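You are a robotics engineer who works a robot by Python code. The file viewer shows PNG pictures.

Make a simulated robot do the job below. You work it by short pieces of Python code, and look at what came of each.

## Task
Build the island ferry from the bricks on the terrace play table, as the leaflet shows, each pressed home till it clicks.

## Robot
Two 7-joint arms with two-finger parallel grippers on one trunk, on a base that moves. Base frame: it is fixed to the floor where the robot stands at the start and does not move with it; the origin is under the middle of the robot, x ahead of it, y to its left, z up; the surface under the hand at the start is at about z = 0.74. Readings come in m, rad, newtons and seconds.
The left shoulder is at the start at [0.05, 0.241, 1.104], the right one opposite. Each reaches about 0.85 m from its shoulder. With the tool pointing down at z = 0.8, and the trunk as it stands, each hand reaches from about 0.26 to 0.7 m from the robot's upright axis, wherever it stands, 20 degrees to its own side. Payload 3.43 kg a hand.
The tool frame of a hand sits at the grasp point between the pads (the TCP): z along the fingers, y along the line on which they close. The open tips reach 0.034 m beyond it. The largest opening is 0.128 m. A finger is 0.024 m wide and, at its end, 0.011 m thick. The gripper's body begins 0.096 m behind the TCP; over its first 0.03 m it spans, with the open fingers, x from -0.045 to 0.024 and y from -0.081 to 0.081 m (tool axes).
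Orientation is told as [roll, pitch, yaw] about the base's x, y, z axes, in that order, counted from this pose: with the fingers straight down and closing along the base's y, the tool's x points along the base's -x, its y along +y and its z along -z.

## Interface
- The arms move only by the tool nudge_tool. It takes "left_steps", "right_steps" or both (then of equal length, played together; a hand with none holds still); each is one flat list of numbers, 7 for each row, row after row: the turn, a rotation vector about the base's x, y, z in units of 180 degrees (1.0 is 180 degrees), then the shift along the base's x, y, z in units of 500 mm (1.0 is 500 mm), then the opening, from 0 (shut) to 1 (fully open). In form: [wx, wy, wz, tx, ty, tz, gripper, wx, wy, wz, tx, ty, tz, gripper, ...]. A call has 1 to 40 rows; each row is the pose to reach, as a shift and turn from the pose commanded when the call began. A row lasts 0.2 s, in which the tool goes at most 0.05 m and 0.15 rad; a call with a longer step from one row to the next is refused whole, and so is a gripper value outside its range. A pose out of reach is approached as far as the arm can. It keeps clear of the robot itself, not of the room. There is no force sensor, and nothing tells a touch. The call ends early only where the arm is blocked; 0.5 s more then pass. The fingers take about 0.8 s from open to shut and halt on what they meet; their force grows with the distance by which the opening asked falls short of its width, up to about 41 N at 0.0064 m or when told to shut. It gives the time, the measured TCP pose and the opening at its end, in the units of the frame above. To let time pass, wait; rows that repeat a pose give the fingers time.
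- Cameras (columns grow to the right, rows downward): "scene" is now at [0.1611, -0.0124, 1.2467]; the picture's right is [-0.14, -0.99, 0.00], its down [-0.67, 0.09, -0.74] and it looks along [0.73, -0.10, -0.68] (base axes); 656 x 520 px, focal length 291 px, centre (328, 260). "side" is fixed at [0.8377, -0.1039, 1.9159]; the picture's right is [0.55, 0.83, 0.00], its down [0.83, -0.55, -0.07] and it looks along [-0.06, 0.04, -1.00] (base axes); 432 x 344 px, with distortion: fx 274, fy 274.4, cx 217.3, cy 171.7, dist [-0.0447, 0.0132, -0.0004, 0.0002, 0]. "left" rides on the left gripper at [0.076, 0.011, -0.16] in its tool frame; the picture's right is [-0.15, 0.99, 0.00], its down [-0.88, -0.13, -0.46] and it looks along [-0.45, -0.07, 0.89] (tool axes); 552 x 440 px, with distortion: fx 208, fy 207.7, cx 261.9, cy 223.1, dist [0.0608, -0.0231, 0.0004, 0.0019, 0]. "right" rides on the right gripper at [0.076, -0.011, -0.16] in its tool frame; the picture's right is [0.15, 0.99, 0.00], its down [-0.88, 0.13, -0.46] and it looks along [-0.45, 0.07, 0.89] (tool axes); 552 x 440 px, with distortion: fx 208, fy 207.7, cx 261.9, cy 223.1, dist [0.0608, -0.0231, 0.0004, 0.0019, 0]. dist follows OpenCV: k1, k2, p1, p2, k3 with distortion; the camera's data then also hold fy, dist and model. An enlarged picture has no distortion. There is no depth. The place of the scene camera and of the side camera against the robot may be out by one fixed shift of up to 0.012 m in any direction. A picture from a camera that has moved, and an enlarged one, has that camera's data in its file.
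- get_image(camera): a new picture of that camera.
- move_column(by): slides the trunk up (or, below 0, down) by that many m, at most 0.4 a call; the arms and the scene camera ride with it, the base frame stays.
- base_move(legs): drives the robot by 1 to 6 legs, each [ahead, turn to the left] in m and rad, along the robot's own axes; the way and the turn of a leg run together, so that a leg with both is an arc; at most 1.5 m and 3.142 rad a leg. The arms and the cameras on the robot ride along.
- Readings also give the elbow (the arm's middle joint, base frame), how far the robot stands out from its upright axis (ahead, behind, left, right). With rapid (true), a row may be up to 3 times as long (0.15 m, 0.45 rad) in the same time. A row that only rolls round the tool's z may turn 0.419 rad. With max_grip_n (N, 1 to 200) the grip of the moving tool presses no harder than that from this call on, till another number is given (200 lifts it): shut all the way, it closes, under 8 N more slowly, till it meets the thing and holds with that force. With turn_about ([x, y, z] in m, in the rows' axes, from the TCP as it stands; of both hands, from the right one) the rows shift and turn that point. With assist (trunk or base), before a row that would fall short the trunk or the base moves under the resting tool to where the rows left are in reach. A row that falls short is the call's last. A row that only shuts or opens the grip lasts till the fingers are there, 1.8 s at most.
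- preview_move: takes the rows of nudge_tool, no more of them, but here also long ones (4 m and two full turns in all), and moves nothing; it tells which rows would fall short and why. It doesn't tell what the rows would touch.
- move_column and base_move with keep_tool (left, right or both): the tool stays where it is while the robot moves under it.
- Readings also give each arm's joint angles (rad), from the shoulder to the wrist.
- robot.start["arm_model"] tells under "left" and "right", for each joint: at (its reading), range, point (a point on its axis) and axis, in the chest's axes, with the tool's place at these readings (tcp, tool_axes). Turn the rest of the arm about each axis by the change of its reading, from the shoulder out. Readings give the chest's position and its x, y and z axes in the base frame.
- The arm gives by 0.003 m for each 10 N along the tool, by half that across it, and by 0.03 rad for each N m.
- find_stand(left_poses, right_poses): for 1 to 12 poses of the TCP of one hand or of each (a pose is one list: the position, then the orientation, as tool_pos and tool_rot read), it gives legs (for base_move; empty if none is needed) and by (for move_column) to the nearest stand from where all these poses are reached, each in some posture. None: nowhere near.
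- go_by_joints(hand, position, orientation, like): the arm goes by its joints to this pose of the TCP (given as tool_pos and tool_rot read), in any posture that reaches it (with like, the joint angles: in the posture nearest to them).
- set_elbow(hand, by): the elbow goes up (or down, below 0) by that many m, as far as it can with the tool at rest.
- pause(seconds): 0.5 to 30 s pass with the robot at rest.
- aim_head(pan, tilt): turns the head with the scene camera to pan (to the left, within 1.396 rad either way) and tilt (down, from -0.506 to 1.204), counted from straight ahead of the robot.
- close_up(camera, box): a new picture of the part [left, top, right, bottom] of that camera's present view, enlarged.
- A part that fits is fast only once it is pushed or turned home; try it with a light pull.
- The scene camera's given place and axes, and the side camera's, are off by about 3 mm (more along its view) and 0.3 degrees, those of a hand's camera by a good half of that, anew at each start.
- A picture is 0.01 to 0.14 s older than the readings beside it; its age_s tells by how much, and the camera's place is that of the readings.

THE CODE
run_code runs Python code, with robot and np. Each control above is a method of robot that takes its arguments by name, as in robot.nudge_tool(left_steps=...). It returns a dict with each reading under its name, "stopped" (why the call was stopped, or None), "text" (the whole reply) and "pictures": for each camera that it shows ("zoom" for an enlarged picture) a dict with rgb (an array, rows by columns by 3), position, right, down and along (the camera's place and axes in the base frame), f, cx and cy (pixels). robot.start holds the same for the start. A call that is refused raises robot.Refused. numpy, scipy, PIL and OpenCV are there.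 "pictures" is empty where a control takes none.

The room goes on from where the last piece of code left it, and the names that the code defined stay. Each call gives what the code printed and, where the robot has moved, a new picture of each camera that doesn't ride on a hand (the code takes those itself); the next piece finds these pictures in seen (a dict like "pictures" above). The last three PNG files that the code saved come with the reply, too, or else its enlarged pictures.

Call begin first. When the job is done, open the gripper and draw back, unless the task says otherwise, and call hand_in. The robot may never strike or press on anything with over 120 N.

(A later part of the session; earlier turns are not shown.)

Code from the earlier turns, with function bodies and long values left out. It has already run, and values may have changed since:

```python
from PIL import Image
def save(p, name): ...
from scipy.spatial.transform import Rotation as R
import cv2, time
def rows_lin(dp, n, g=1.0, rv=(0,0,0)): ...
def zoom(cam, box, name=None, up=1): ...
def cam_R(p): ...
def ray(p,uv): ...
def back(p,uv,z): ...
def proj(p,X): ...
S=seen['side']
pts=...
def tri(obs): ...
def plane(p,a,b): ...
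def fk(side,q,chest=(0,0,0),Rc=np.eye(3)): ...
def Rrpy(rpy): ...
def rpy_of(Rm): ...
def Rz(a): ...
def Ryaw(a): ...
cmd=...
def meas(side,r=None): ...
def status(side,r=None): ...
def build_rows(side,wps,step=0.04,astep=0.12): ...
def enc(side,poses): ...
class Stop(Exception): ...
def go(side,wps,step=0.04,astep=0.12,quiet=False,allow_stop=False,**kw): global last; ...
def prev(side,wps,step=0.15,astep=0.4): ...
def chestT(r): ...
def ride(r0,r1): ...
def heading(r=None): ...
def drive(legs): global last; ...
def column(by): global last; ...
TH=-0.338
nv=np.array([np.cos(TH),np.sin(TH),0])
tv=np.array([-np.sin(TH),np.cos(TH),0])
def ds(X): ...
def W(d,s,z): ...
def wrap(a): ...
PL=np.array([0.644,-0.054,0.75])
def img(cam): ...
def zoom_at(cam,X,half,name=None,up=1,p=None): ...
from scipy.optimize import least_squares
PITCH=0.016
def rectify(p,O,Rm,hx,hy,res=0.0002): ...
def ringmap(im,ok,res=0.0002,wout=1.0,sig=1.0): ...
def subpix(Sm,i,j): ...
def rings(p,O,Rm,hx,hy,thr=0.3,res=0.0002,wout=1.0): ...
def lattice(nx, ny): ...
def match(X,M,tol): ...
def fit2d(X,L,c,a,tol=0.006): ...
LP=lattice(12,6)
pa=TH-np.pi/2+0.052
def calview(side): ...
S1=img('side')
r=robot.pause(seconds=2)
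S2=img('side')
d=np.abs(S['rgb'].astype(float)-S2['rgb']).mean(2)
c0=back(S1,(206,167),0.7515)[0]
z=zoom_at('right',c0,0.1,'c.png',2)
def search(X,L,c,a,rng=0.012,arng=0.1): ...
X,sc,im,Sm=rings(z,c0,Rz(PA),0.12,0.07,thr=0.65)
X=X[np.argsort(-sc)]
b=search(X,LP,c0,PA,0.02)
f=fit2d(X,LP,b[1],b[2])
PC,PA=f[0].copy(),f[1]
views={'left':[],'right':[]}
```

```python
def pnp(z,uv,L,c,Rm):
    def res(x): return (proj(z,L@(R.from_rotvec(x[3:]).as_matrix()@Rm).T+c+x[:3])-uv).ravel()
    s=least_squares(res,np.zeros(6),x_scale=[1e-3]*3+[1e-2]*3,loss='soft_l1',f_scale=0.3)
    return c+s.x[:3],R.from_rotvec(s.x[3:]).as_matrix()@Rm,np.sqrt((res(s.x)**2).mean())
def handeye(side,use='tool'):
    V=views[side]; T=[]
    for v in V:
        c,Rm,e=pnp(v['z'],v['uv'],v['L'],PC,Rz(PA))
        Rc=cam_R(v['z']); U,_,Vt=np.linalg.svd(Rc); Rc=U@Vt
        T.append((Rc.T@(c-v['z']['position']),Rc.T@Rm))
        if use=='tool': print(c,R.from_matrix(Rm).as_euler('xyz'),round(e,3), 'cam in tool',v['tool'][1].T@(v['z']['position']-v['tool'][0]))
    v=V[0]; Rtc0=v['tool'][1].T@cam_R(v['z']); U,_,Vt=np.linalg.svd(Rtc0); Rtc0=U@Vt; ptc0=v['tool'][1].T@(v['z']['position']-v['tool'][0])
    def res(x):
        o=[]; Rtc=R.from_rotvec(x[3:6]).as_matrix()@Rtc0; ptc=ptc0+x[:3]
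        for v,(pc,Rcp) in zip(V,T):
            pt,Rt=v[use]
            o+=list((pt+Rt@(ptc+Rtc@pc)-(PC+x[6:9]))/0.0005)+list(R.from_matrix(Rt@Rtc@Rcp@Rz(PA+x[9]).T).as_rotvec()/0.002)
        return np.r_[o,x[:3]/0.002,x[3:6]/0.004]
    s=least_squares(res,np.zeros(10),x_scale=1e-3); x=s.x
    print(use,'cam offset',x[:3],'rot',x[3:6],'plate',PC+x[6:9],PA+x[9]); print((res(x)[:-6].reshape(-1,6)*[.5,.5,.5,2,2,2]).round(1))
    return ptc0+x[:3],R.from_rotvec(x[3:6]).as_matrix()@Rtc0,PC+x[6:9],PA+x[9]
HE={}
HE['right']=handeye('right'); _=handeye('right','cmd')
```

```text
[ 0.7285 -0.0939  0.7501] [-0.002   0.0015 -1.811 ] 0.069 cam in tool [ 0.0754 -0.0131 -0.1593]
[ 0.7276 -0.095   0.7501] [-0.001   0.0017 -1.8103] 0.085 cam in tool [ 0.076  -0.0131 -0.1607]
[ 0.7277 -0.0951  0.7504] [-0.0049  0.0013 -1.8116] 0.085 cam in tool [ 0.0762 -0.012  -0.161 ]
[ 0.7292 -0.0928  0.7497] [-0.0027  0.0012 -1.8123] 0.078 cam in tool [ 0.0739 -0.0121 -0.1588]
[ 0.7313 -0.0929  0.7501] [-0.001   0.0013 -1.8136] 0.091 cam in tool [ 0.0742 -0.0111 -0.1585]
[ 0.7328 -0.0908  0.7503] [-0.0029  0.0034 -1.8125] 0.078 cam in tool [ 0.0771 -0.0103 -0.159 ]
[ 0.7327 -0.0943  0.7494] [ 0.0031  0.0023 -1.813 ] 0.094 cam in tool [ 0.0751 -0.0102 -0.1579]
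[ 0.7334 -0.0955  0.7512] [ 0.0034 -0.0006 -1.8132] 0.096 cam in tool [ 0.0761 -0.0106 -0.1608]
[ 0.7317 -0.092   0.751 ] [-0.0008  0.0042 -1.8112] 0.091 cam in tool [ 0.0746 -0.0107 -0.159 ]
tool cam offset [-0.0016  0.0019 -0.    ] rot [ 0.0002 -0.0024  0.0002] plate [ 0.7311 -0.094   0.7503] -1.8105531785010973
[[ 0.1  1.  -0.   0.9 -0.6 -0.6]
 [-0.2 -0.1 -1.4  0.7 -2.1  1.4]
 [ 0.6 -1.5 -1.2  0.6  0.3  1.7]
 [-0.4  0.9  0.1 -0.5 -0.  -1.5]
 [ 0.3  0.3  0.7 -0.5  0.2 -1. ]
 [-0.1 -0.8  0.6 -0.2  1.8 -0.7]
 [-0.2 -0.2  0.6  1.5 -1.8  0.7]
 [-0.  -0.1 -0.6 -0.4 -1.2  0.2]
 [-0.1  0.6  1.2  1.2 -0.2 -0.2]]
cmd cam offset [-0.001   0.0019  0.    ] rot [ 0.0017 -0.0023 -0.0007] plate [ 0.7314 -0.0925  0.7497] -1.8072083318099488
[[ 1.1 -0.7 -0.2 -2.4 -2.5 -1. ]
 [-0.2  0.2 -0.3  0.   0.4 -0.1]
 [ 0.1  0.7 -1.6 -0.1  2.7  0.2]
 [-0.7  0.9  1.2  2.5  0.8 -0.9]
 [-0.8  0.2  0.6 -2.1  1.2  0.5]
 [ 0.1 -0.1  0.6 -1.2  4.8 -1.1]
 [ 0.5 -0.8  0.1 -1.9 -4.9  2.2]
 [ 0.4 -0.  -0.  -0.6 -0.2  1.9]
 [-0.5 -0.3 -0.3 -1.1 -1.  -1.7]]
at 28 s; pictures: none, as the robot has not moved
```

```python
def ortho(M):
    U,_,Vt=np.linalg.svd(M); return U@Vt
def camcal(side):
    V=views[side]; T=[]
    for v in V:
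        c,Rm,e=pnp(v['z'],v['uv'],v['L'],PC,Rz(PA)); Rc=ortho(cam_R(v['z']))
        T.append((np.array(v['z']['position']),Rc,Rc.T@(c-v['z']['position']),Rc.T@Rm))
    def res(x):
        o=[]; dR=R.from_rotvec(x[3:6]).as_matrix()
        for pw,Rc,pc,Rcp in T:
            o+=list((pw+Rc@(x[:3]+dR@pc)-(PC+x[6:9]))/0.0005)+list(R.from_matrix(Rc@dR@Rcp@Rz(PA+x[9]).T).as_rotvec()/0.0015)
        return np.r_[o,x[:3]/0.002,x[3:6]/0.004]
    s=least_squares(res,np.zeros(10),x_scale=1e-3); x=s.x
    print('cam offset',x[:3],'rot',x[3:6],'plate',PC+x[6:9],PA+x[9]); print((res(x)[:-6].reshape(-1,6)*[.5,.5,.5,1.5,1.5,1.5]).round(1))
    return x
CAL={}
CAL['right']=camcal('right')[:6]
r=robot.get_image(camera='right'); print(r.keys()); print(r['text'])
for i in range(3):
    last=robot.pause(seconds=0.5); status('right'); p=img('right'); pt,Rt=meas('right'); print(p['position'],Rt.T@(p['position']-pt),R.from_matrix(ortho(Rt.T@cam_R(p))).as_rotvec())
```

```text
cam offset [0.0001 0.002  0.0009] rot [-0.003  -0.0011  0.0018] plate [ 0.7308 -0.0952  0.7506] -1.8142039095826274
[[ 0.5  0.5 -0.1  1.2 -1.4  1.1]
 [-0.5 -0.5 -0.1  1.2 -2.3  1.8]
 [-0.2 -0.6  0.1  1.7  1.5  0.5]
 [-0.1 -0.2 -0.5 -0.8  0.8 -0.2]
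 [-0.3 -0.5 -0.1 -1.5  1.4 -1.6]
 [ 1.2  1.4  0.1  1.1  2.8 -0.4]
 [-0.6 -0.8 -0.9 -0.2 -1.  -1. ]
 [-0.2  0.3  0.8 -0.7 -0.2 -1.1]
 [ 0.1  0.3  0.7  1.3  0.6  0.9]]
dict_keys(['stopped', 'text', 'taken', 'pictures'])
taken
right t 28.7 pos [ 0.7284 -0.0945  0.8421] rpy [-0.004 -0.001 -1.911] err mm [ 0.3 -0.6  2.1] mrad [ 0.  4. -3.] gap 0.1281 q [ 1.71  0.07 -1.9   1.15 -1.31  1.34 -0.56] stop None
[ 0.7436 -0.0209  1.0013] [ 0.0743 -0.0109 -0.1592] [-0.3892 -0.3339  1.395 ]
right t 29.2 pos [ 0.7284 -0.0946  0.8422] rpy [-0.004 -0.001 -1.911] err mm [ 0.3 -0.7  2.2] mrad [ 0.  4. -3.] gap 0.1281 q [ 1.71  0.07 -1.9   1.15 -1.31  1.34 -0.56] stop None
[ 0.7437 -0.0211  1.0014] [ 0.0742 -0.0107 -0.1592] [-0.3894 -0.334   1.3957]
right t 29.7 pos [ 0.728  -0.0952  0.8416] rpy [-0.004 -0.001 -1.911] err mm [-0.1 -1.3  1.6] mrad [ 0.  4. -3.] gap 0.1281 q [ 1.71  0.07 -1.9   1.15 -1.31  1.34 -0.56] stop None
[ 0.7437 -0.0211  1.0014] [ 0.0749 -0.0106 -0.1598] [-0.3893 -0.334   1.3959]
at 30 s; pictures: scene, side
```

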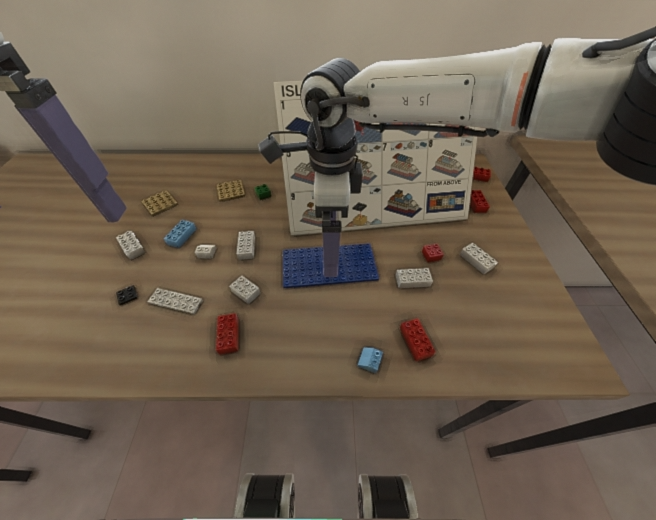

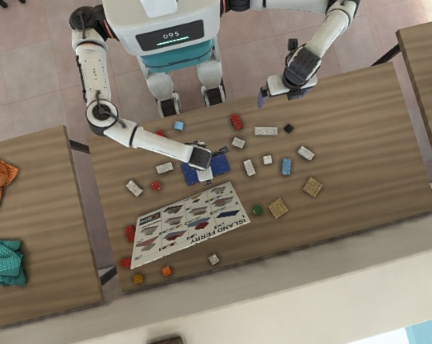

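```python
# camera in tool: nominal + offset found against the pictures' poses
def nominal(side):
    sg=-1 if side=='right' else 1
    Rs=[];ps=[]
    for v in views[side]:
        Rs.append(R.from_matrix(ortho(v['tool'][1].T@cam_R(v['z'])))); ps.append(v['tool'][1].T@(v['z']['position']-v['tool'][0]))
    return np.mean(ps,0),R.concatenate(Rs).mean().as_matrix()
pn,Rn=nominal('right'); x=CAL['right']
pB=pn+Rn@x[:3]; RB=Rn@R.from_rotvec(x[3:]).as_matrix()
print(pn,pB,HE['right'][0],R.from_matrix(RB@HE['right'][1].T).as_rotvec())
MOUNT={'right':((pB+HE['right'][0])/2, R.concatenate([R.from_matrix(RB),R.from_matrix(HE['right'][1])]).mean().as_matrix())}
def campose(side):
    pm,Rm=MOUNT[side]; c=cmd[side]; Rc=c['R']@Rm
    return dict(position=c['p']+c['R']@pm,right=Rc[:,0],down=Rc[:,1],along=Rc[:,2])
def look(side,X,half=0.06,name=None,up=2):
    cp=campose(side); p=dict(cp,f=208.,cx=261.9,cy=223.1); X=np.array(X,float)
    uv=proj(p,X)[0]; dist=(X-p['position'])@p['along']
    hh=float(np.clip(half*208/dist,37,219)); hw=hh*552/440
    u=np.clip(uv[0],hw,552-hw); v=np.clip(uv[1],hh,440-hh)
    z=zoom(side,[u-hw,v-hh,u+hw,v+hh],name,up); z['given']={k:z[k] for k in cp}; z.update(cp); return z
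def pnp4(z,uv,L,c,a,zs=0.002,Rb=np.eye(3)):
    def res(x): return np.r_[(proj(z,L@(Rb@Rz(a+x[3])).T+c+x[:3])-uv).ravel()/0.15,x[2]/zs]
    s=least_squares(res,np.zeros(4),x_scale=[1e-3]*3+[1e-2],loss='soft_l1',f_scale=2)
    return c+s.x[:3],a+s.x[3],np.sqrt((res(s.x)[:-1]**2).mean())*0.15
def find(z,L,c,a,rng=0.007,arng=0.1,thr=0.55,zs=0.002,wout=1.0,verbose=True):
    c=np.array(c,float); hx,hy=np.abs(L[:,:2]).max(0)+rng+0.008+np.abs(L[:,:2]).max()*arng
    for it in range(2):
        X,sc,im,Sm=rings(z,c,Rz(a),hx,hy,thr=thr,wout=wout)
        if len(X)<2: return None
        o=np.argsort(-sc); X=X[o]; sc=sc[o]
        if it==0:
            b=search(X,L,c,a,rng,arng)
            if b is None: return None
            c,a=b[1],b[2]
        f=fit2d(X,L,c,a,0.003)
        if f is None: return None
        uv=proj(z,X[f[2]]); Lm=L[f[3]]
        if it==0: z0=c[2]
        cc=f[0].copy(); cc[2]=z0
        c,a,e=pnp4(z,uv,Lm,cc,f[1],zs)
    out=dict(c=c,a=a,e=e,n=len(uv),uv=uv,L=Lm,sc=sc[f[2]])
    if verbose: print('  found',c,'ds',ds(c)[:2],'a',round(a,4),'n',len(uv),'/',len(L),'rms px',round(e,2),'minsc',out['sc'].min().round(2))
    return out
z=look('right',PC,0.09); f=find(z,LP,[0.7311,-0.094,0.7505],PA)
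PC,PA=f['c'],f['a']
P=PC.copy(); P[2]=PC[2]+0.045
go('right',dict(p=P,R=Ryaw(PA),g=0.875),step=0.02)
z=look('right',PC,0.08,'a.png'); f=find(z,LP,PC,PA)
zoom_at('scene',PC,0.06,'b.png',2)
```

```text
[ 0.0754 -0.0115 -0.1594] [ 0.0733 -0.0111 -0.1595] [ 0.0739 -0.0112 -0.1593] [ 0.     -0.0002  0.0037]
  found [ 0.7306 -0.0933  0.7495] ds [0.7202 0.1543] a -1.8088 n 63 / 72 rms px 0.09 minsc 0.84
right t 30.7 pos [ 0.7315 -0.0953  0.7956] rpy [ 0.002 -0.001 -1.81 ] err mm [ 0.9 -2.   1.1] mrad [-1. -2. -1.] gap 0.112 q [ 1.64  0.04 -1.96  1.11 -1.33  1.27 -0.66] stop None
  found [ 0.7307 -0.093   0.749 ] ds [0.7202 0.1546] a -1.8113 n 60 / 72 rms px 0.11 minsc 0.83
at 31 s; pictures: scene, side, a.png, b.png
```

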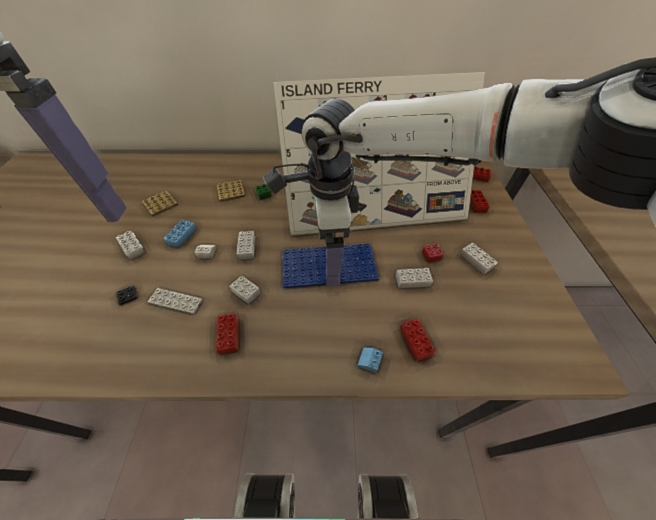

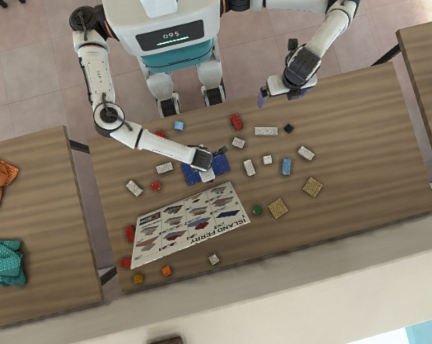

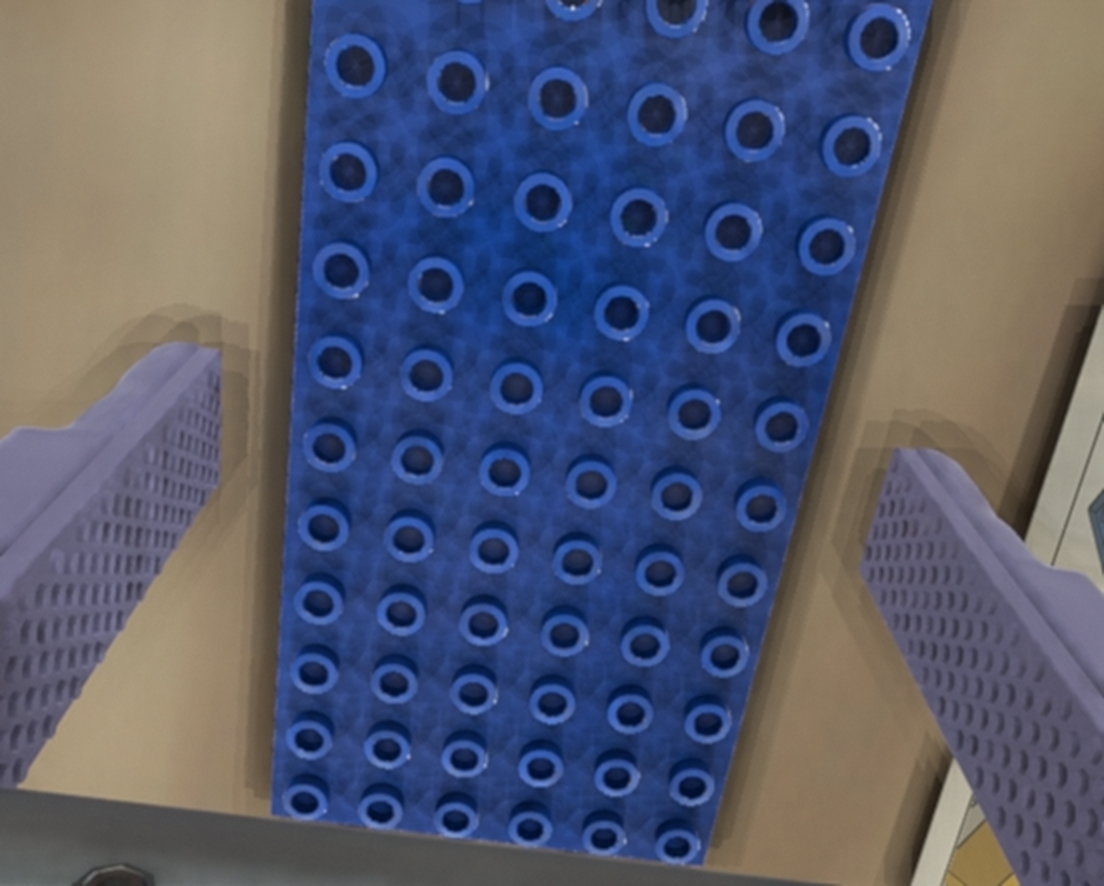

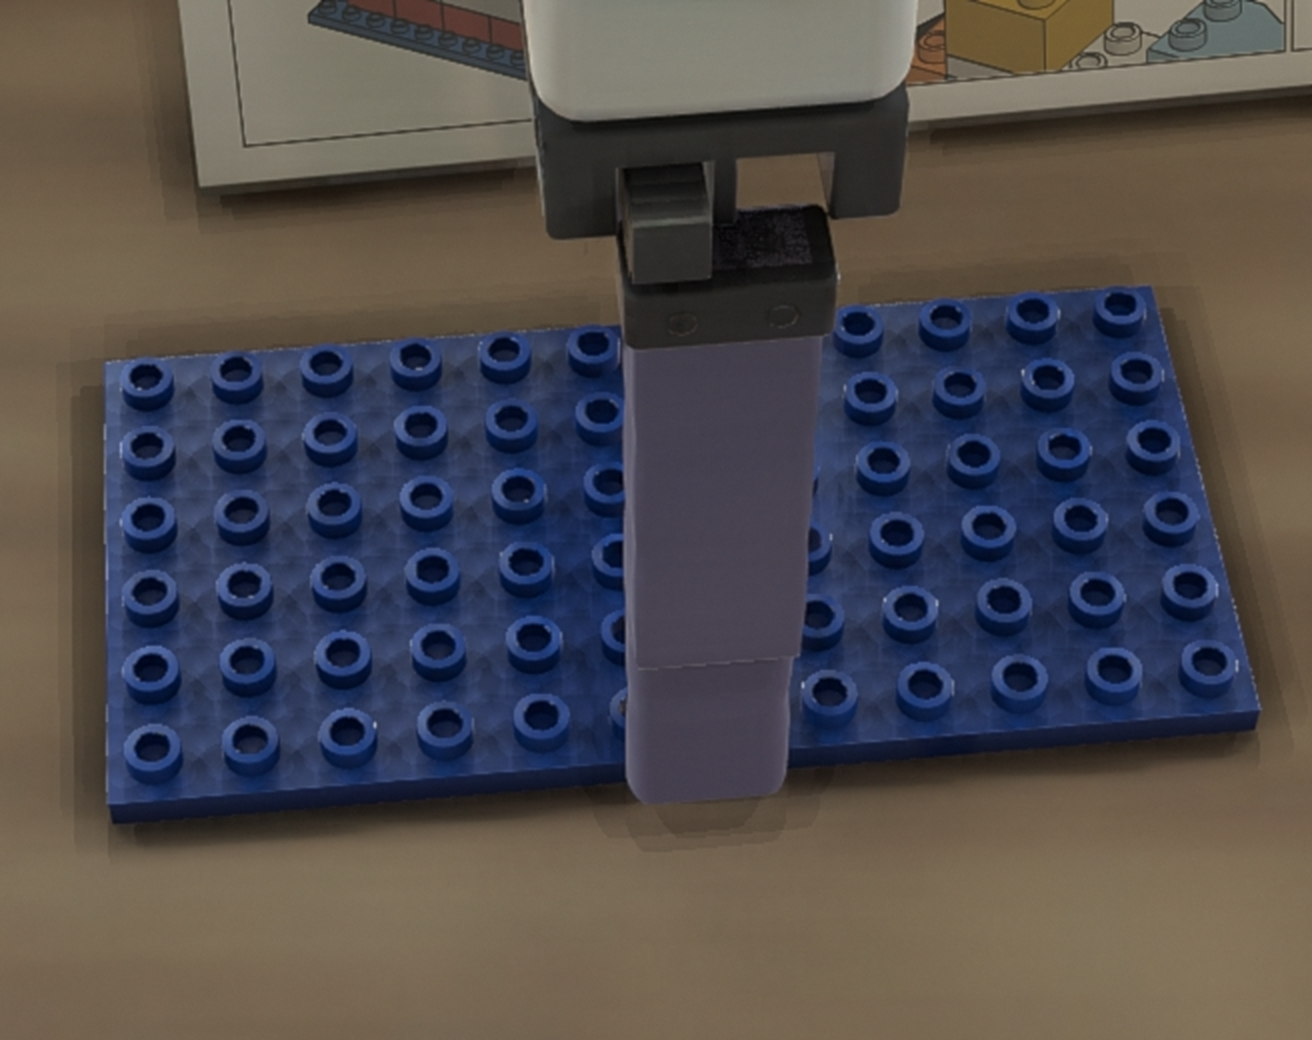

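```python
def to_tool(side,X): return (np.atleast_2d(X)-cmd[side]['p'])@cmd[side]['R']
def hit_tool_y(side,z,uv,y):
    d=ray(z,uv)@cmd[side]['R']; o=to_tool(side,z['position'])[0]
    return o+d*((y-o[1])/d[:,1])[:,None]
print(hit_tool_y('right',z,np.array([(221,350),(219,483)])/2,-0.056),hit_tool_y('right',z,np.array([(897,449),(862,568)])/2,0.056))
PC,PA=f['c'],f['a']
for h in [0.030,0.027,0.0255,0.0245,0.0235,0.0225,0.0215,0.0205]:
    P=PC.copy(); P[2]+=h
    go('right',dict(p=P,R=Ryaw(PA)),step=0.01,quiet=True)
    z=look('right',PC,0.08); f=find(z,LP,PC,PA,verbose=False,zs=0.01)
    print(h,'stud top in tool',to_tool('right',f['c'])[0]*1000,'reading z',last['right_tool_pos'][2],'cmd z',round(P[2],4))
    if h-to_tool('right',f['c'])[0][2]<-0.0022: break
zoom_at('scene',PC,0.06,'b.png',2)
P=PC.copy(); P[2]+=0.027
go('right',dict(p=P))
```

```text
[[ 0.0125 -0.056   0.0305]
 [-0.0111 -0.056   0.0312]] [[ 0.0123  0.056   0.0296]
 [-0.01    0.056   0.0295]]
0.03 stud top in tool [ 0.4961 -0.4099 28.6527] reading z 0.7802 cmd z 0.779
0.027 stud top in tool [ 0.7848 -0.4049 26.2297] reading z 0.7764 cmd z 0.776
0.0255 stud top in tool [ 0.8834 -0.4083 23.8607] reading z 0.7748 cmd z 0.7745
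0.0245 stud top in tool [-0.2352  0.5298 23.8437] reading z 0.7747 cmd z 0.7735
0.0235 stud top in tool [ 0.3741 -0.2555 23.6522] reading z 0.7745 cmd z 0.7725
0.0225 stud top in tool [ 0.3939 -0.2652 23.6797] reading z 0.7745 cmd z 0.7715
0.0215 stud top in tool [ 0.4139 -0.2437 23.6083] reading z 0.7745 cmd z 0.7705
0.0205 stud top in tool [ 0.4031 -0.2435 23.6152] reading z 0.7745 cmd z 0.7695
right t 35.4 pos [ 0.7301 -0.0953  0.7771] rpy [ 0.002 -0.001 -1.81 ] err mm [-0.6 -2.3  1.1] mrad [-1. -2.  1.] gap 0.112 q [ 1.61  0.04 -1.96  1.09 -1.35  1.24 -0.67] stop None
at 35 s; pictures: scene, side, b.png
```

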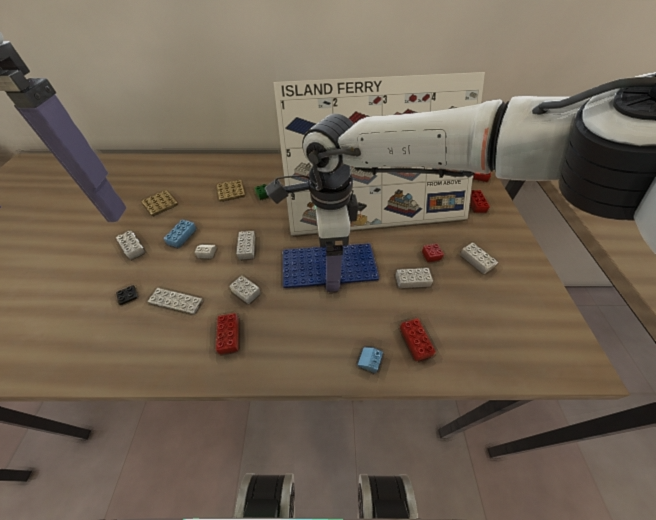

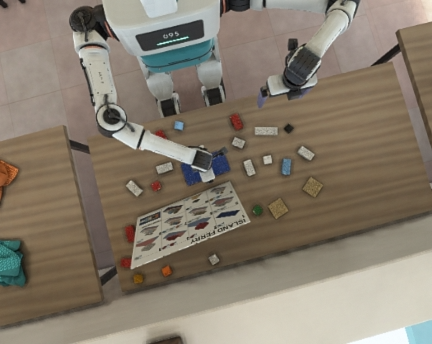

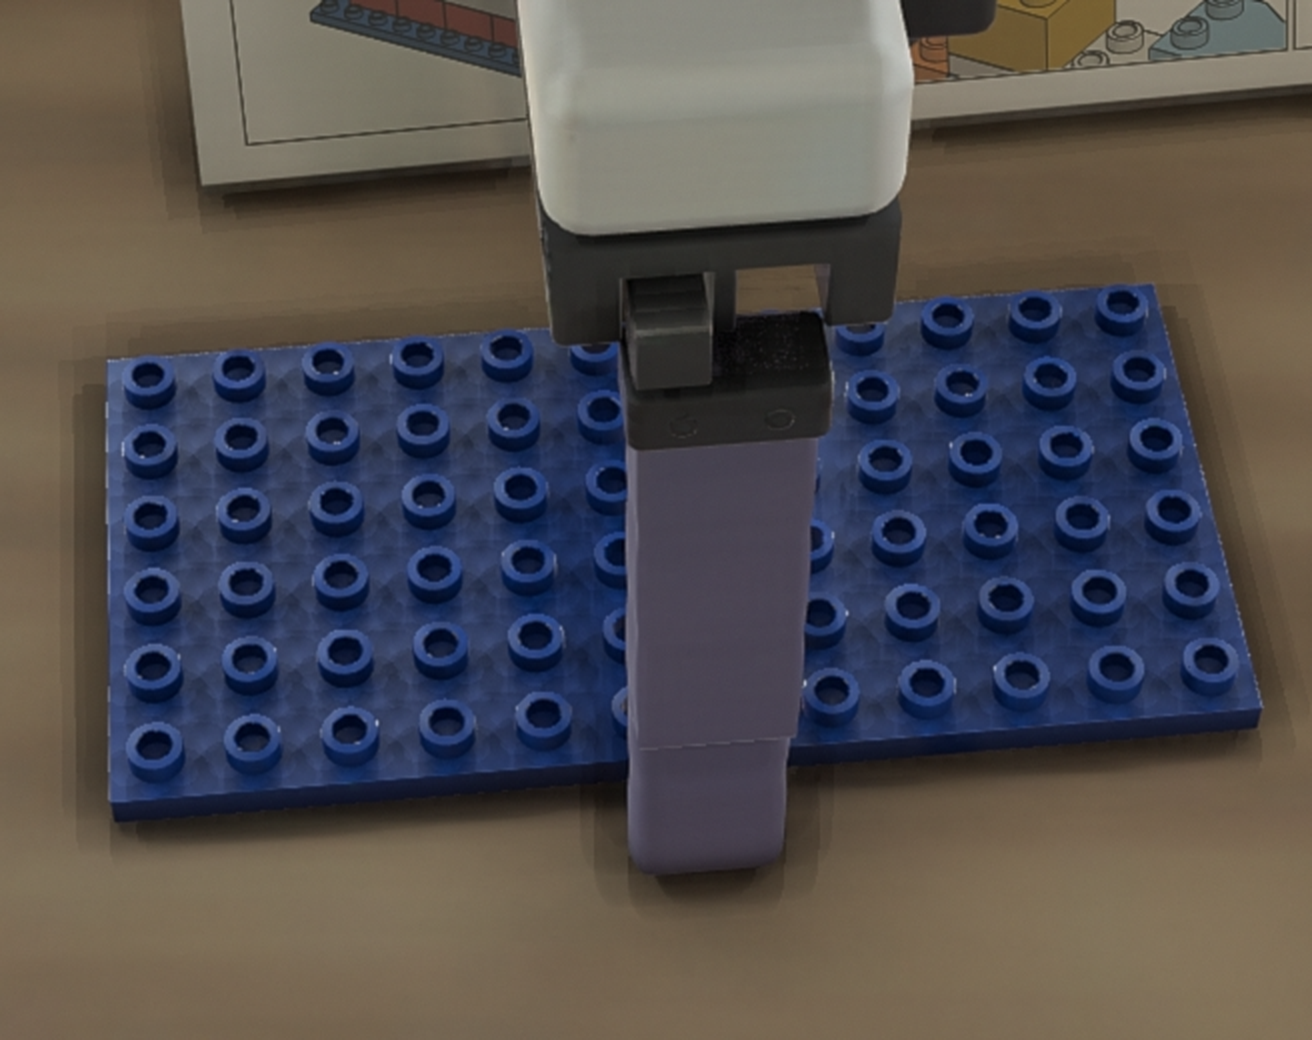

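```python
TIP=0.034; 
def grip(side,g,force=None,n=1):
    kw={} if force is None else dict(max_grip_n=force)
    return go(side,dict(g=g,n=n),quiet=True,**kw)
z=look('right',PC,0.08); f=find(z,LP,PC,PA,zs=0.01)
P=f['c'].copy(); P[2]+=0.0246
go('right',dict(p=P,R=Ryaw(f['a'])))
grip('right',0.0,20); status('right')
z=look('right',PC,0.08); f=find(z,LP,PC,PA,zs=0.01); print(to_tool('right',f['c'])*1000)
go('right',dict(p=cmd['right']['p']+[0,0,0.012]),step=0.006)
z=look('right',PC+[0,0,0.012],0.08,'a.png'); f=find(z,LP,f['c']+[0,0,0.012],PA,zs=0.01); print(to_tool('right',f['c'])*1000)
c,Rm,e=pnp(z,f['uv'],f['L'],f['c'],Rz(f['a'])); print(R.from_matrix(Rm).as_euler('xyz'),e)
```

```text
found [ 0.7307 -0.0927  0.7493] ds [0.7201 0.1548] a -1.8132 n 54 / 72 rms px 0.11 minsc 0.83
right t 35.9 pos [ 0.7311 -0.0948  0.776 ] rpy [ 0.002 -0.001 -1.811] err mm [ 0.4 -2.1  2.1] mrad [-1. -2.  2.] gap 0.112 q [ 1.6   0.04 -1.97  1.09 -1.35  1.24 -0.67] stop None
right t 37.6 pos [ 0.7298 -0.0949  0.7752] rpy [ 0.002 -0.001 -1.811] err mm [-0.9 -2.2  1.3] mrad [-1. -2.  2.] gap 0.0948 q [ 1.6   0.04 -1.97  1.09 -1.35  1.24 -0.66] stop None
  found [ 0.7308 -0.0922  0.7494] ds [0.72   0.1553] a -1.8146 n 54 / 72 rms px 0.11 minsc 0.84
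[[ 0.4799 -0.0589 24.5566]]
right t 38.4 pos [ 0.7307 -0.0938  0.7882] rpy [ 0.002 -0.001 -1.811] err mm [-0.  -1.1  2.3] mrad [-1. -2.  2.] gap 0.0948 q [ 1.62  0.04 -1.96  1.11 -1.35  1.26 -0.66] stop None
  found [ 0.7308 -0.0922  0.7614] ds [0.72   0.1553] a -1.8146 n 54 / 72 rms px 0.11 minsc 0.84
[[ 0.4829 -0.0587 24.5474]]
[-0.0019 -0.0001 -1.8148] 0.10240563766497014
at 38 s; pictures: scene, side, a.png
```

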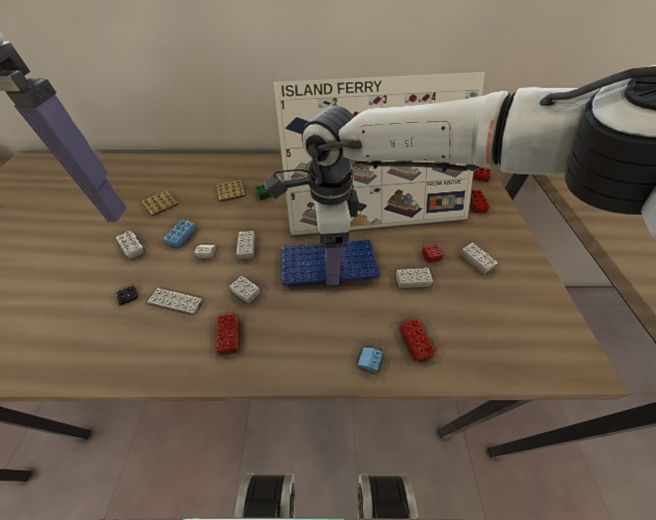

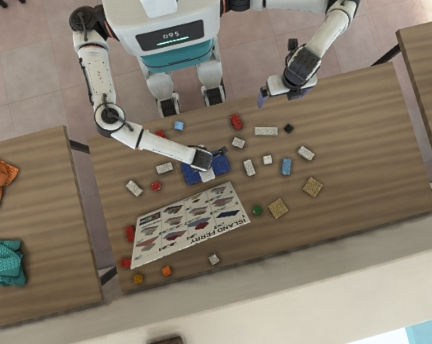

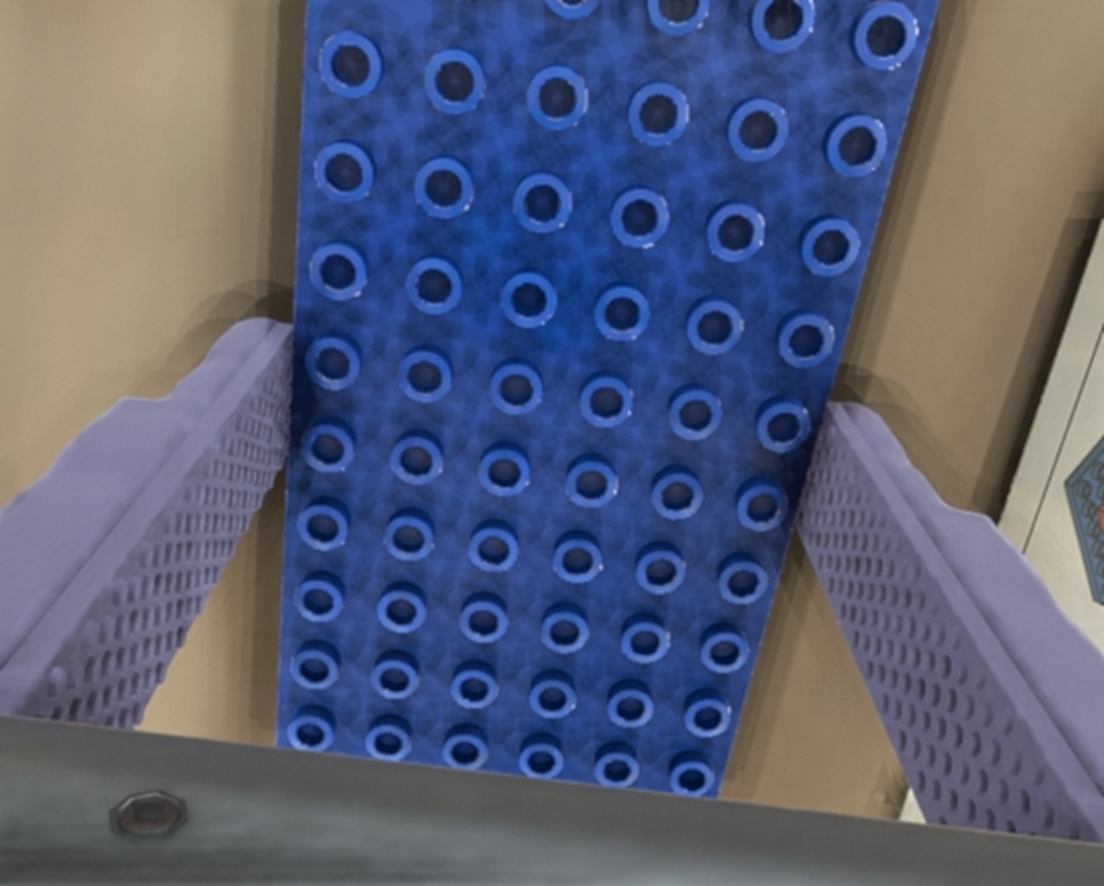

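```python
P=np.array([0.6455,-0.0555,cmd['right']['p'][2]])
go('right',[dict(p=P,R=Ryaw(-1.86),step=0.025),dict(p=[P[0],P[1],0.7735],step=0.005)])
grip('right',0.875)
go('right',dict(p=[P[0],P[1],0.83]))
z=look('right',[P[0],P[1],0.75],0.1); f=find(z,LP,[P[0],P[1],0.7502],-1.86,zs=0.01); PC,PA=f['c'],f['a']
def tilt(z,f):
    c,Rm,e=pnp(z,f['uv'],f['L'],f['c'],Rz(f['a'])); return R.from_matrix(Rm).as_euler('xyz')
print(tilt(z,f))
# overhead survey of all parts
ZT=0.7405; HB=0.0192; HP=0.0064; HS=0.0038
parts={'redA':(4,2,HB),'redB':(4,2,HB),'redC':(4,2,HB),'redD':(4,2,HB),'red22':(2,2,HB),'w1':(4,2,HB),'w2':(4,2,HB),'w3':(4,2,HB),'w4':(4,2,HB),'w23':(3,2,HB),
'tan1':(4,4,HP),'tan2':(4,4,HP),'wslope':(1,2,HB),'oslope':(1,2,HB),'lbslope':(1,2,HB),'lb24':(4,2,HB),'w22':(2,2,HB),'wplate':(6,2,HP),'yellow':(2,2,HB),'black':(2,2,HP),'green':(2,2,HB)}
go('right',dict(p=W(0.55,-0.15,0.95),R=Ryaw(TH-0.7)))
tiles=[]; POS={}
for k in parts:
    c=back(S,pts[k],ZT+parts[k][2]+HS)[0]; POS[k]=c
    u,v=pts[k]; zz=zoom('side',[u-36,v-28.5,u+36,v+28.5])
    im,ok,_=rectify(zz,c,Rz(TH)@np.array([[0,-1,0],[-1,0,0],[0,0,-1.]]),0.06,0.06,0.0005)
    im=np.clip(im,0,255).astype(np.uint8).copy(); cv2.putText(im,k,(3,15),0,0.55,(0,255,255),1); cv2.drawMarker(im,(120,120),(0,255,0),0,10); tiles.append(im)
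Image.fromarray(np.vstack([np.hstack(tiles[i*7:i*7+7]) for i in range(3)])).save('a.png')
```

```text
right t 40.2 pos [ 0.6459 -0.0574  0.7748] rpy [ 0.001 -0.001 -1.861] err mm [ 0.4 -1.9  1.3] mrad [-1. -1. -1.] gap 0.0948 q [ 1.69  0.12 -2.02  1.54 -1.43  1.15 -0.27] stop None
right t 41.8 pos [ 0.6463 -0.0558  0.8313] rpy [ 0.003 -0.001 -1.861] err mm [ 0.8 -0.3  1.3] mrad [-2. -3. -1.] gap 0.1117 q [ 1.78  0.15 -1.94  1.57 -1.35  1.24 -0.28] stop None
  found [ 0.6446 -0.0554  0.7498] ds [0.6265 0.1615] a -1.8613 n 66 / 72 rms px 0.09 minsc 0.8
[-0.0022 -0.0004 -1.8615]
right t 44.2 pos [ 0.4699 -0.3237  0.949 ] rpy [-0.001  0.001 -1.036] err mm [ 0.8  0.2 -1. ] mrad [0. 1. 2.] gap 0.1117 q [ 2.14  1.23 -1.94  2.13 -1.32  1.62 -1.57] stop None
at 44 s; pictures: scene, side, a.png
```

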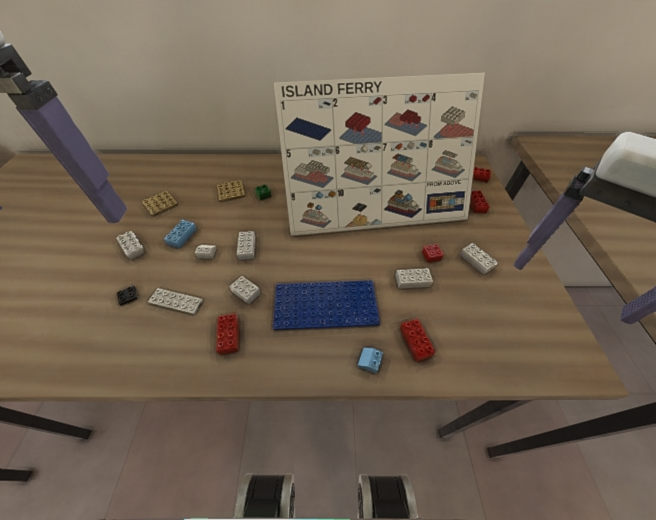

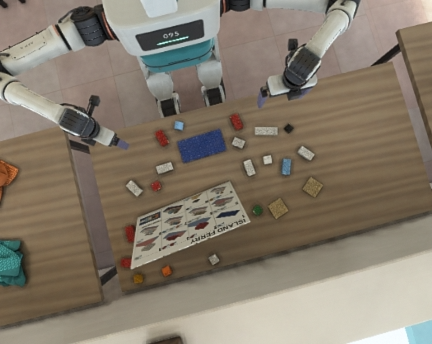

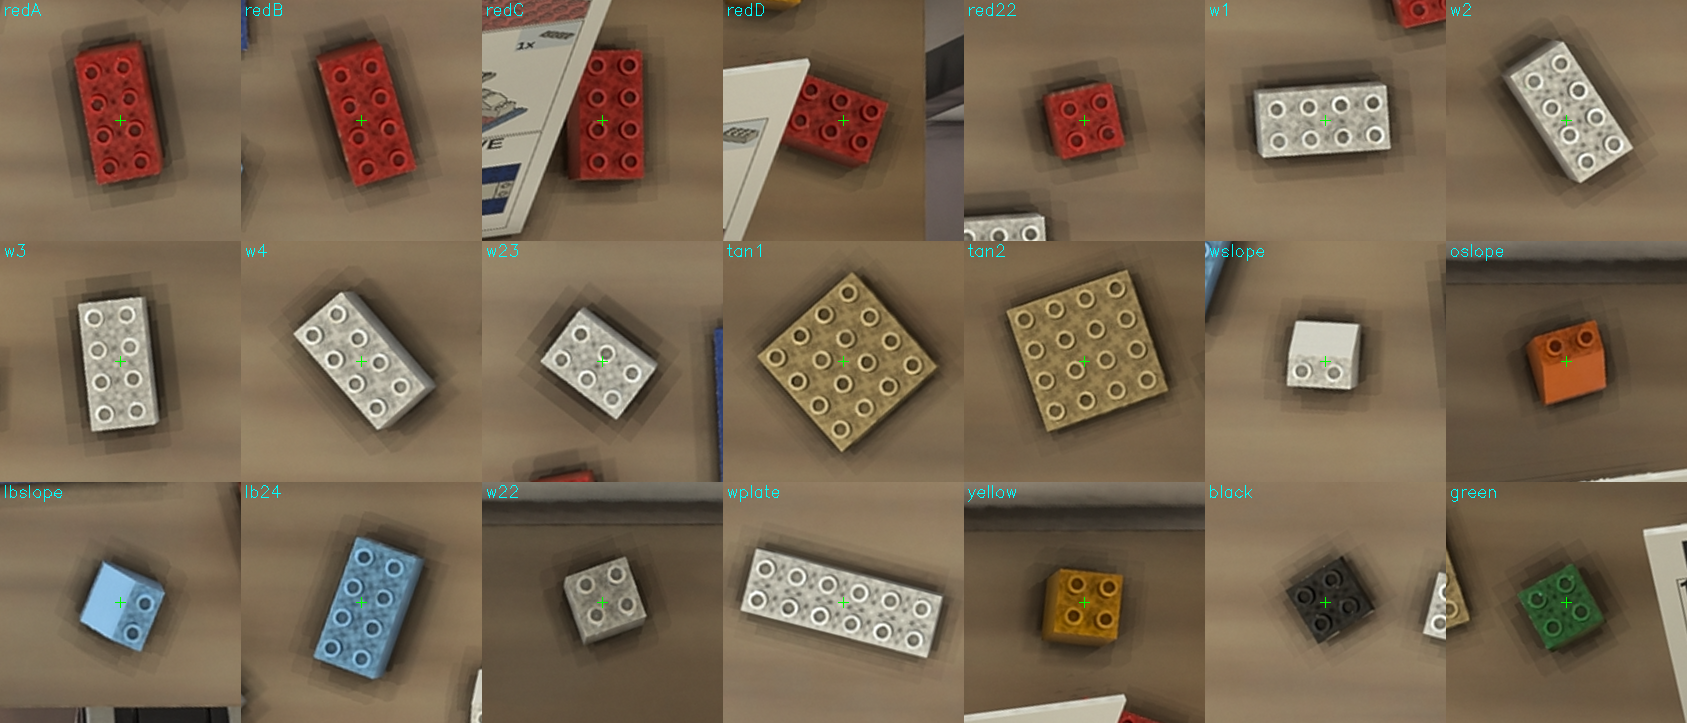

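```python
ANG=dict(redA=.17,redB=.29,redC=0,redD=1.22,red22=.2,w1=-1.53,w2=.57,w3=.09,w4=.72,w23=.93,tan1=.72,tan2=.32,wslope=-.06,oslope=np.pi+.25,lbslope=1.17,lb24=-.33,w22=.33,wplate=1.31,yellow=-.08,black=.55,green=.45)
ANG={k:v+TH for k,v in ANG.items()}
def studs(k):
    if 'slope' in k: return np.array([[-0.008,-0.008,0],[-0.008,0.008,0]])
    return lattice(*parts[k][:2])
def dims(k):
    nx,ny,h=parts[k]
    if 'slope' in k: nx=2
    return np.array([nx*PITCH-0.0002,ny*PITCH-0.0002,h])
held={'left':None,'right':None}
def locate(side,k,rng=0.012,arng=0.15,name=None,zs=None,half=0.05,thr=0.5):
    z=look(side,POS[k],half,name)
    n=len(studs(k)); zs=zs or (0.0007 if n<=2 else 0.002)
    c=POS[k].copy(); 
    f=find(z,studs(k),c,ANG[k],rng,arng,zs=zs,thr=thr)
    if f is None or f['n']<min(n,max(2,n*0.6)) or f['e']>0.5: 
        save(z,'fail.png'); raise Stop('not found '+k)
    POS[k]=f['c'].copy(); ANG[k]=f['a']; return z,f
def inhand(side,name=None,verbose=True,rng=0.005):
    h=held[side]; c=cmd[side]; k=h['k']
    cw=c['p']+c['R']@h['c']; aw=yawof(c['R'])+h['a']
    z=look(side,cw,0.045,name); n=len(studs(k))
    f=find(z,studs(k),cw,aw,rng,0.08,zs=(0.0005 if n<=2 else 0.003),verbose=False,thr=0.45)
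    if f is None or f['n']<min(n,max(2,n*0.6)): save(z,'fail.png'); raise Stop('in-hand not found')
    h['c']=to_tool(side,f['c'])[0]; h['a']=wrap(f['a']-yawof(c['R']))
    tl=tilt(z,f)[:2] if f['n']>=4 else None
    if verbose: print('  in hand mm',(h['c']*1000).round(2),'a',round(h['a'],4),'n',f['n'],'e',round(f['e'],2),'tilt',tl)
    return z,f
def yawof(Rm): return rpy_of(Rm)[2]
def goyaw(side,yaw):
    # rotation vector for a turn to this yaw that keeps joint 7 in its range
    q7=last[side+'_joint angles'][6]; d=wrap(yaw-yawof(cmd[side]['R'])); sg=-1 if side=='right' else 1
    if abs(q7+sg*d)>2.75 and abs(q7+sg*(d-np.sign(d)*2*np.pi))<abs(q7+sg*d): d-=np.sign(d)*2*np.pi
    return np.array([0,0,d])
def travel(side,P,yaw,zsafe=0.88,g=None,step=0.045):
    c=cmd[side]; w=[]; zs=max(zsafe,P[2]); 
    if c['p'][2]<zs-0.002: w.append(dict(p=[c['p'][0],c['p'][1],zs],step=0.03))
    w.append(dict(p=[P[0],P[1],zs],rv=goyaw(side,yaw)))
    if g is not None: w[-1]['g']=g
    w.append(dict(p=P,R=Ryaw(yaw),step=0.03))
    return go(side,w,step=step,astep=0.145)
def pick(side,k,rel,tipup=0.007,force=200,margin=0.022,zsafe=0.88,xoff=0.0,lift=0.05):
    # rel: tool yaw minus part angle (0 or pi: jaws across the part's width; +-pi/2: along its length)
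    D=dims(k); w=D[1] if abs(np.cos(rel))>0.5 else D[0]
    POS[k][2]=ZT+D[2]+HS-0.0008
    hz=TIP+tipup-D[2]-HS
    def tgt(h): return POS[k]+[0,0,h]+Rz(ANG[k]+rel)@np.array([xoff,0,0])
    travel(side,tgt(0.065),ANG[k]+rel,zsafe,g=min(1,(w+margin)/0.128))
    locate(side,k)
    go(side,dict(p=tgt(TIP+0.004),R=Ryaw(ANG[k]+rel)),step=0.02,quiet=True)
    locate(side,k,0.005,0.06)
    go(side,dict(p=tgt(hz+0.0005),R=Ryaw(ANG[k]+rel)),step=0.01,quiet=True)
    for i in range(2):
        locate(side,k,0.005,0.06)
        if np.linalg.norm(tgt(hz)-cmd[side]['p'])<0.0007: break
        go(side,dict(p=tgt(hz),R=Ryaw(ANG[k]+rel)),quiet=True)
    held[side]=dict(k=k,c=to_tool(side,POS[k])[0],a=wrap(ANG[k]-yawof(cmd[side]['R'])),w=w)
    grip(side,0.0,force); print('gap',last[side+'_finger_gap'])
    inhand(side)
    go(side,[dict(p=cmd[side]['p']+[0,0,0.01],step=0.01),dict(p=cmd[side]['p']+[0,0,lift],step=0.025)])
    inhand(side,'a.png')
pick('right','redB',-np.pi/2)
```

```text
right t 46.7 pos [ 0.5183 -0.1755  0.8283] rpy [ 0.    -0.005 -1.623] err mm [-1.1  0.   0.6] mrad [-5.  0. -4.] gap 0.0857 q [ 1.85  0.7  -2.04  2.16 -1.54  1.22 -0.46] stop None
  found [ 0.5238 -0.1786  0.7634] ds [0.5534 0.0052] a -0.0576 n 8 / 8 rms px 0.12 minsc 0.84
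  found [ 0.5238 -0.1792  0.7627] ds [0.5536 0.0046] a -0.0578 n 8 / 8 rms px 0.14 minsc 0.82
  found [ 0.5235 -0.179   0.7629] ds [0.5532 0.0047] a -0.0589 n 8 / 8 rms px 0.19 minsc 0.82
gap 0.0623
  in hand mm [ 0.41  0.09 18.3 ] a 1.5695 n 8 e 0.36 tilt [-0.0316  0.0074]
right t 50.6 pos [ 0.5239 -0.1806  0.8323] rpy [-0.001 -0.002 -1.63 ] err mm [ 0.1 -1.4  1.1] mrad [-2.  1. -1.] gap 0.0623 q [ 1.86  0.7  -2.03  2.14 -1.53  1.23 -0.48] stop None
  in hand mm [ 0.38  0.1  18.35] a 1.5692 n 8 e 0.38 tilt [-0.0356  0.0047]
at 51 s; pictures: scene, side, a.png
```

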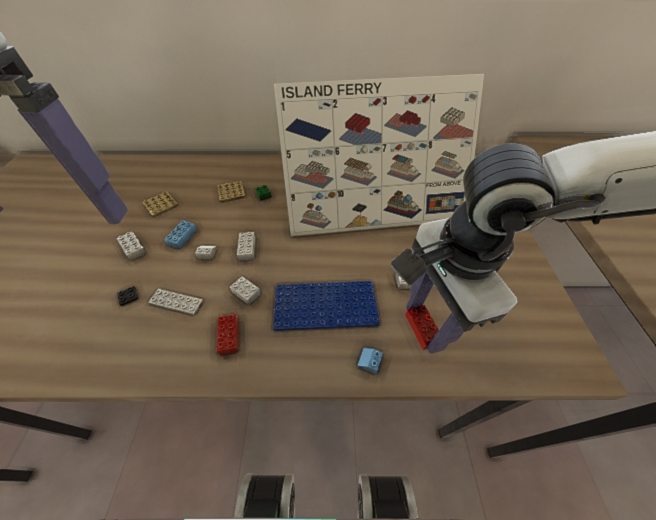

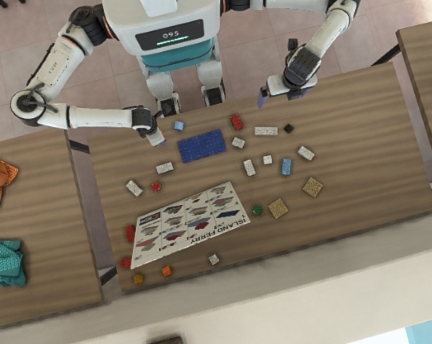

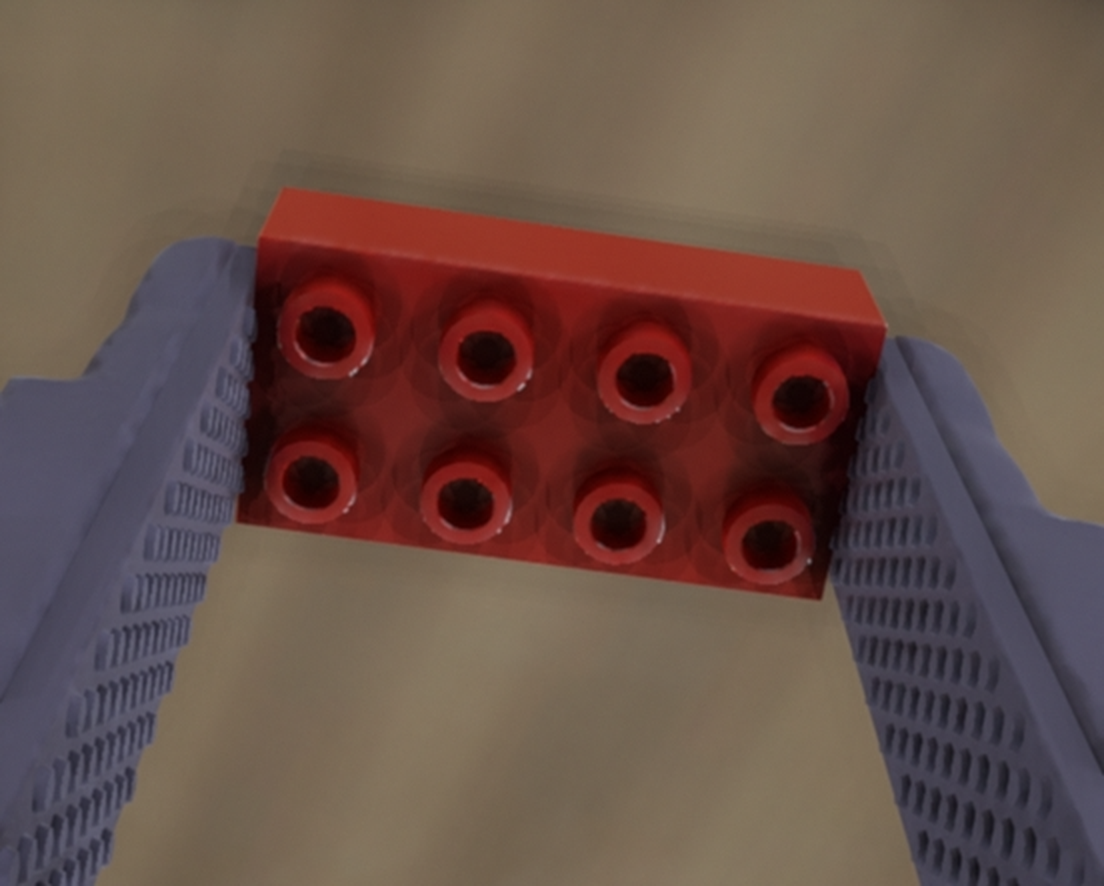

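```python
z,f=inhand('right')
cor=np.array([(260,237),(887,325),(821,600),(238,521),(283,188),(859,270)],float); cor=(cor+0.5)/2-0.5
Xb=back(z,cor[:4],f['c'][2]-0.004); loc=(Xb-f['c'])@Rz(f['a']); print(loc*1000)
sg=np.sign(loc[:,:2]); sg=np.vstack([sg,sg[:2]])
def resid(x,fixh=False):
    Rm=R.from_rotvec(x[3:6]).as_matrix()@Rz(f['a']); hs,hb=x[6],(0.0192 if fixh else x[7])
    Lc=np.c_[sg[:,0]*x[8],sg[:,1]*x[9],[-hs]*4+[-hs-hb]*2]
    return np.r_[(proj(z,f['L']@Rm.T+f['c']+x[:3])-f['uv']).ravel()/0.15,(proj(z,Lc@Rm.T+f['c']+x[:3])-cor).ravel()/0.4,(x[8]-x[9]-0.016)/0.00005]
for fx in (False,True):
    s=least_squares(resid,[0,0,0,0,0,0,0.004,0.0192,0.0319,0.0159],x_scale=1e-3,args=(fx,)); print(s.x, np.sqrt((s.fun**2).mean()))
print((proj(z,f['L']@Rz(f['a']).T+f['c'])-f['uv']).round(2))
zoom_at('scene',f['c'],0.04,'b.png',2)
```

```text
in hand mm [ 0.37  0.08 18.37] a 1.5689 n 8 e 0.39 tilt [-0.0361  0.0061]
[[-31.6136  15.7061  -4.    ]
 [ 31.6383  15.9768  -4.    ]
 [ 31.7169 -15.594   -4.    ]
 [-31.502  -15.5019  -4.    ]]
[ 0.     -0.     -0.0001 -0.0234 -0.0001  0.0017  0.0047  0.0193  0.0318  0.0157] 1.350629491773084
[ 0.     -0.     -0.0001 -0.0232 -0.      0.0017  0.0047 -0.5838  0.0318  0.0157] 1.3510641742997491
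[[-0.03 -0.6 ]
 [ 0.15  0.86]
 [-0.14 -0.44]
 [ 0.07 -0.51]
 [ 0.27 -0.4 ]
 [ 0.18  0.46]
 [-0.29  0.27]
 [-0.24  0.41]]
at 51 s; pictures: b.png
```

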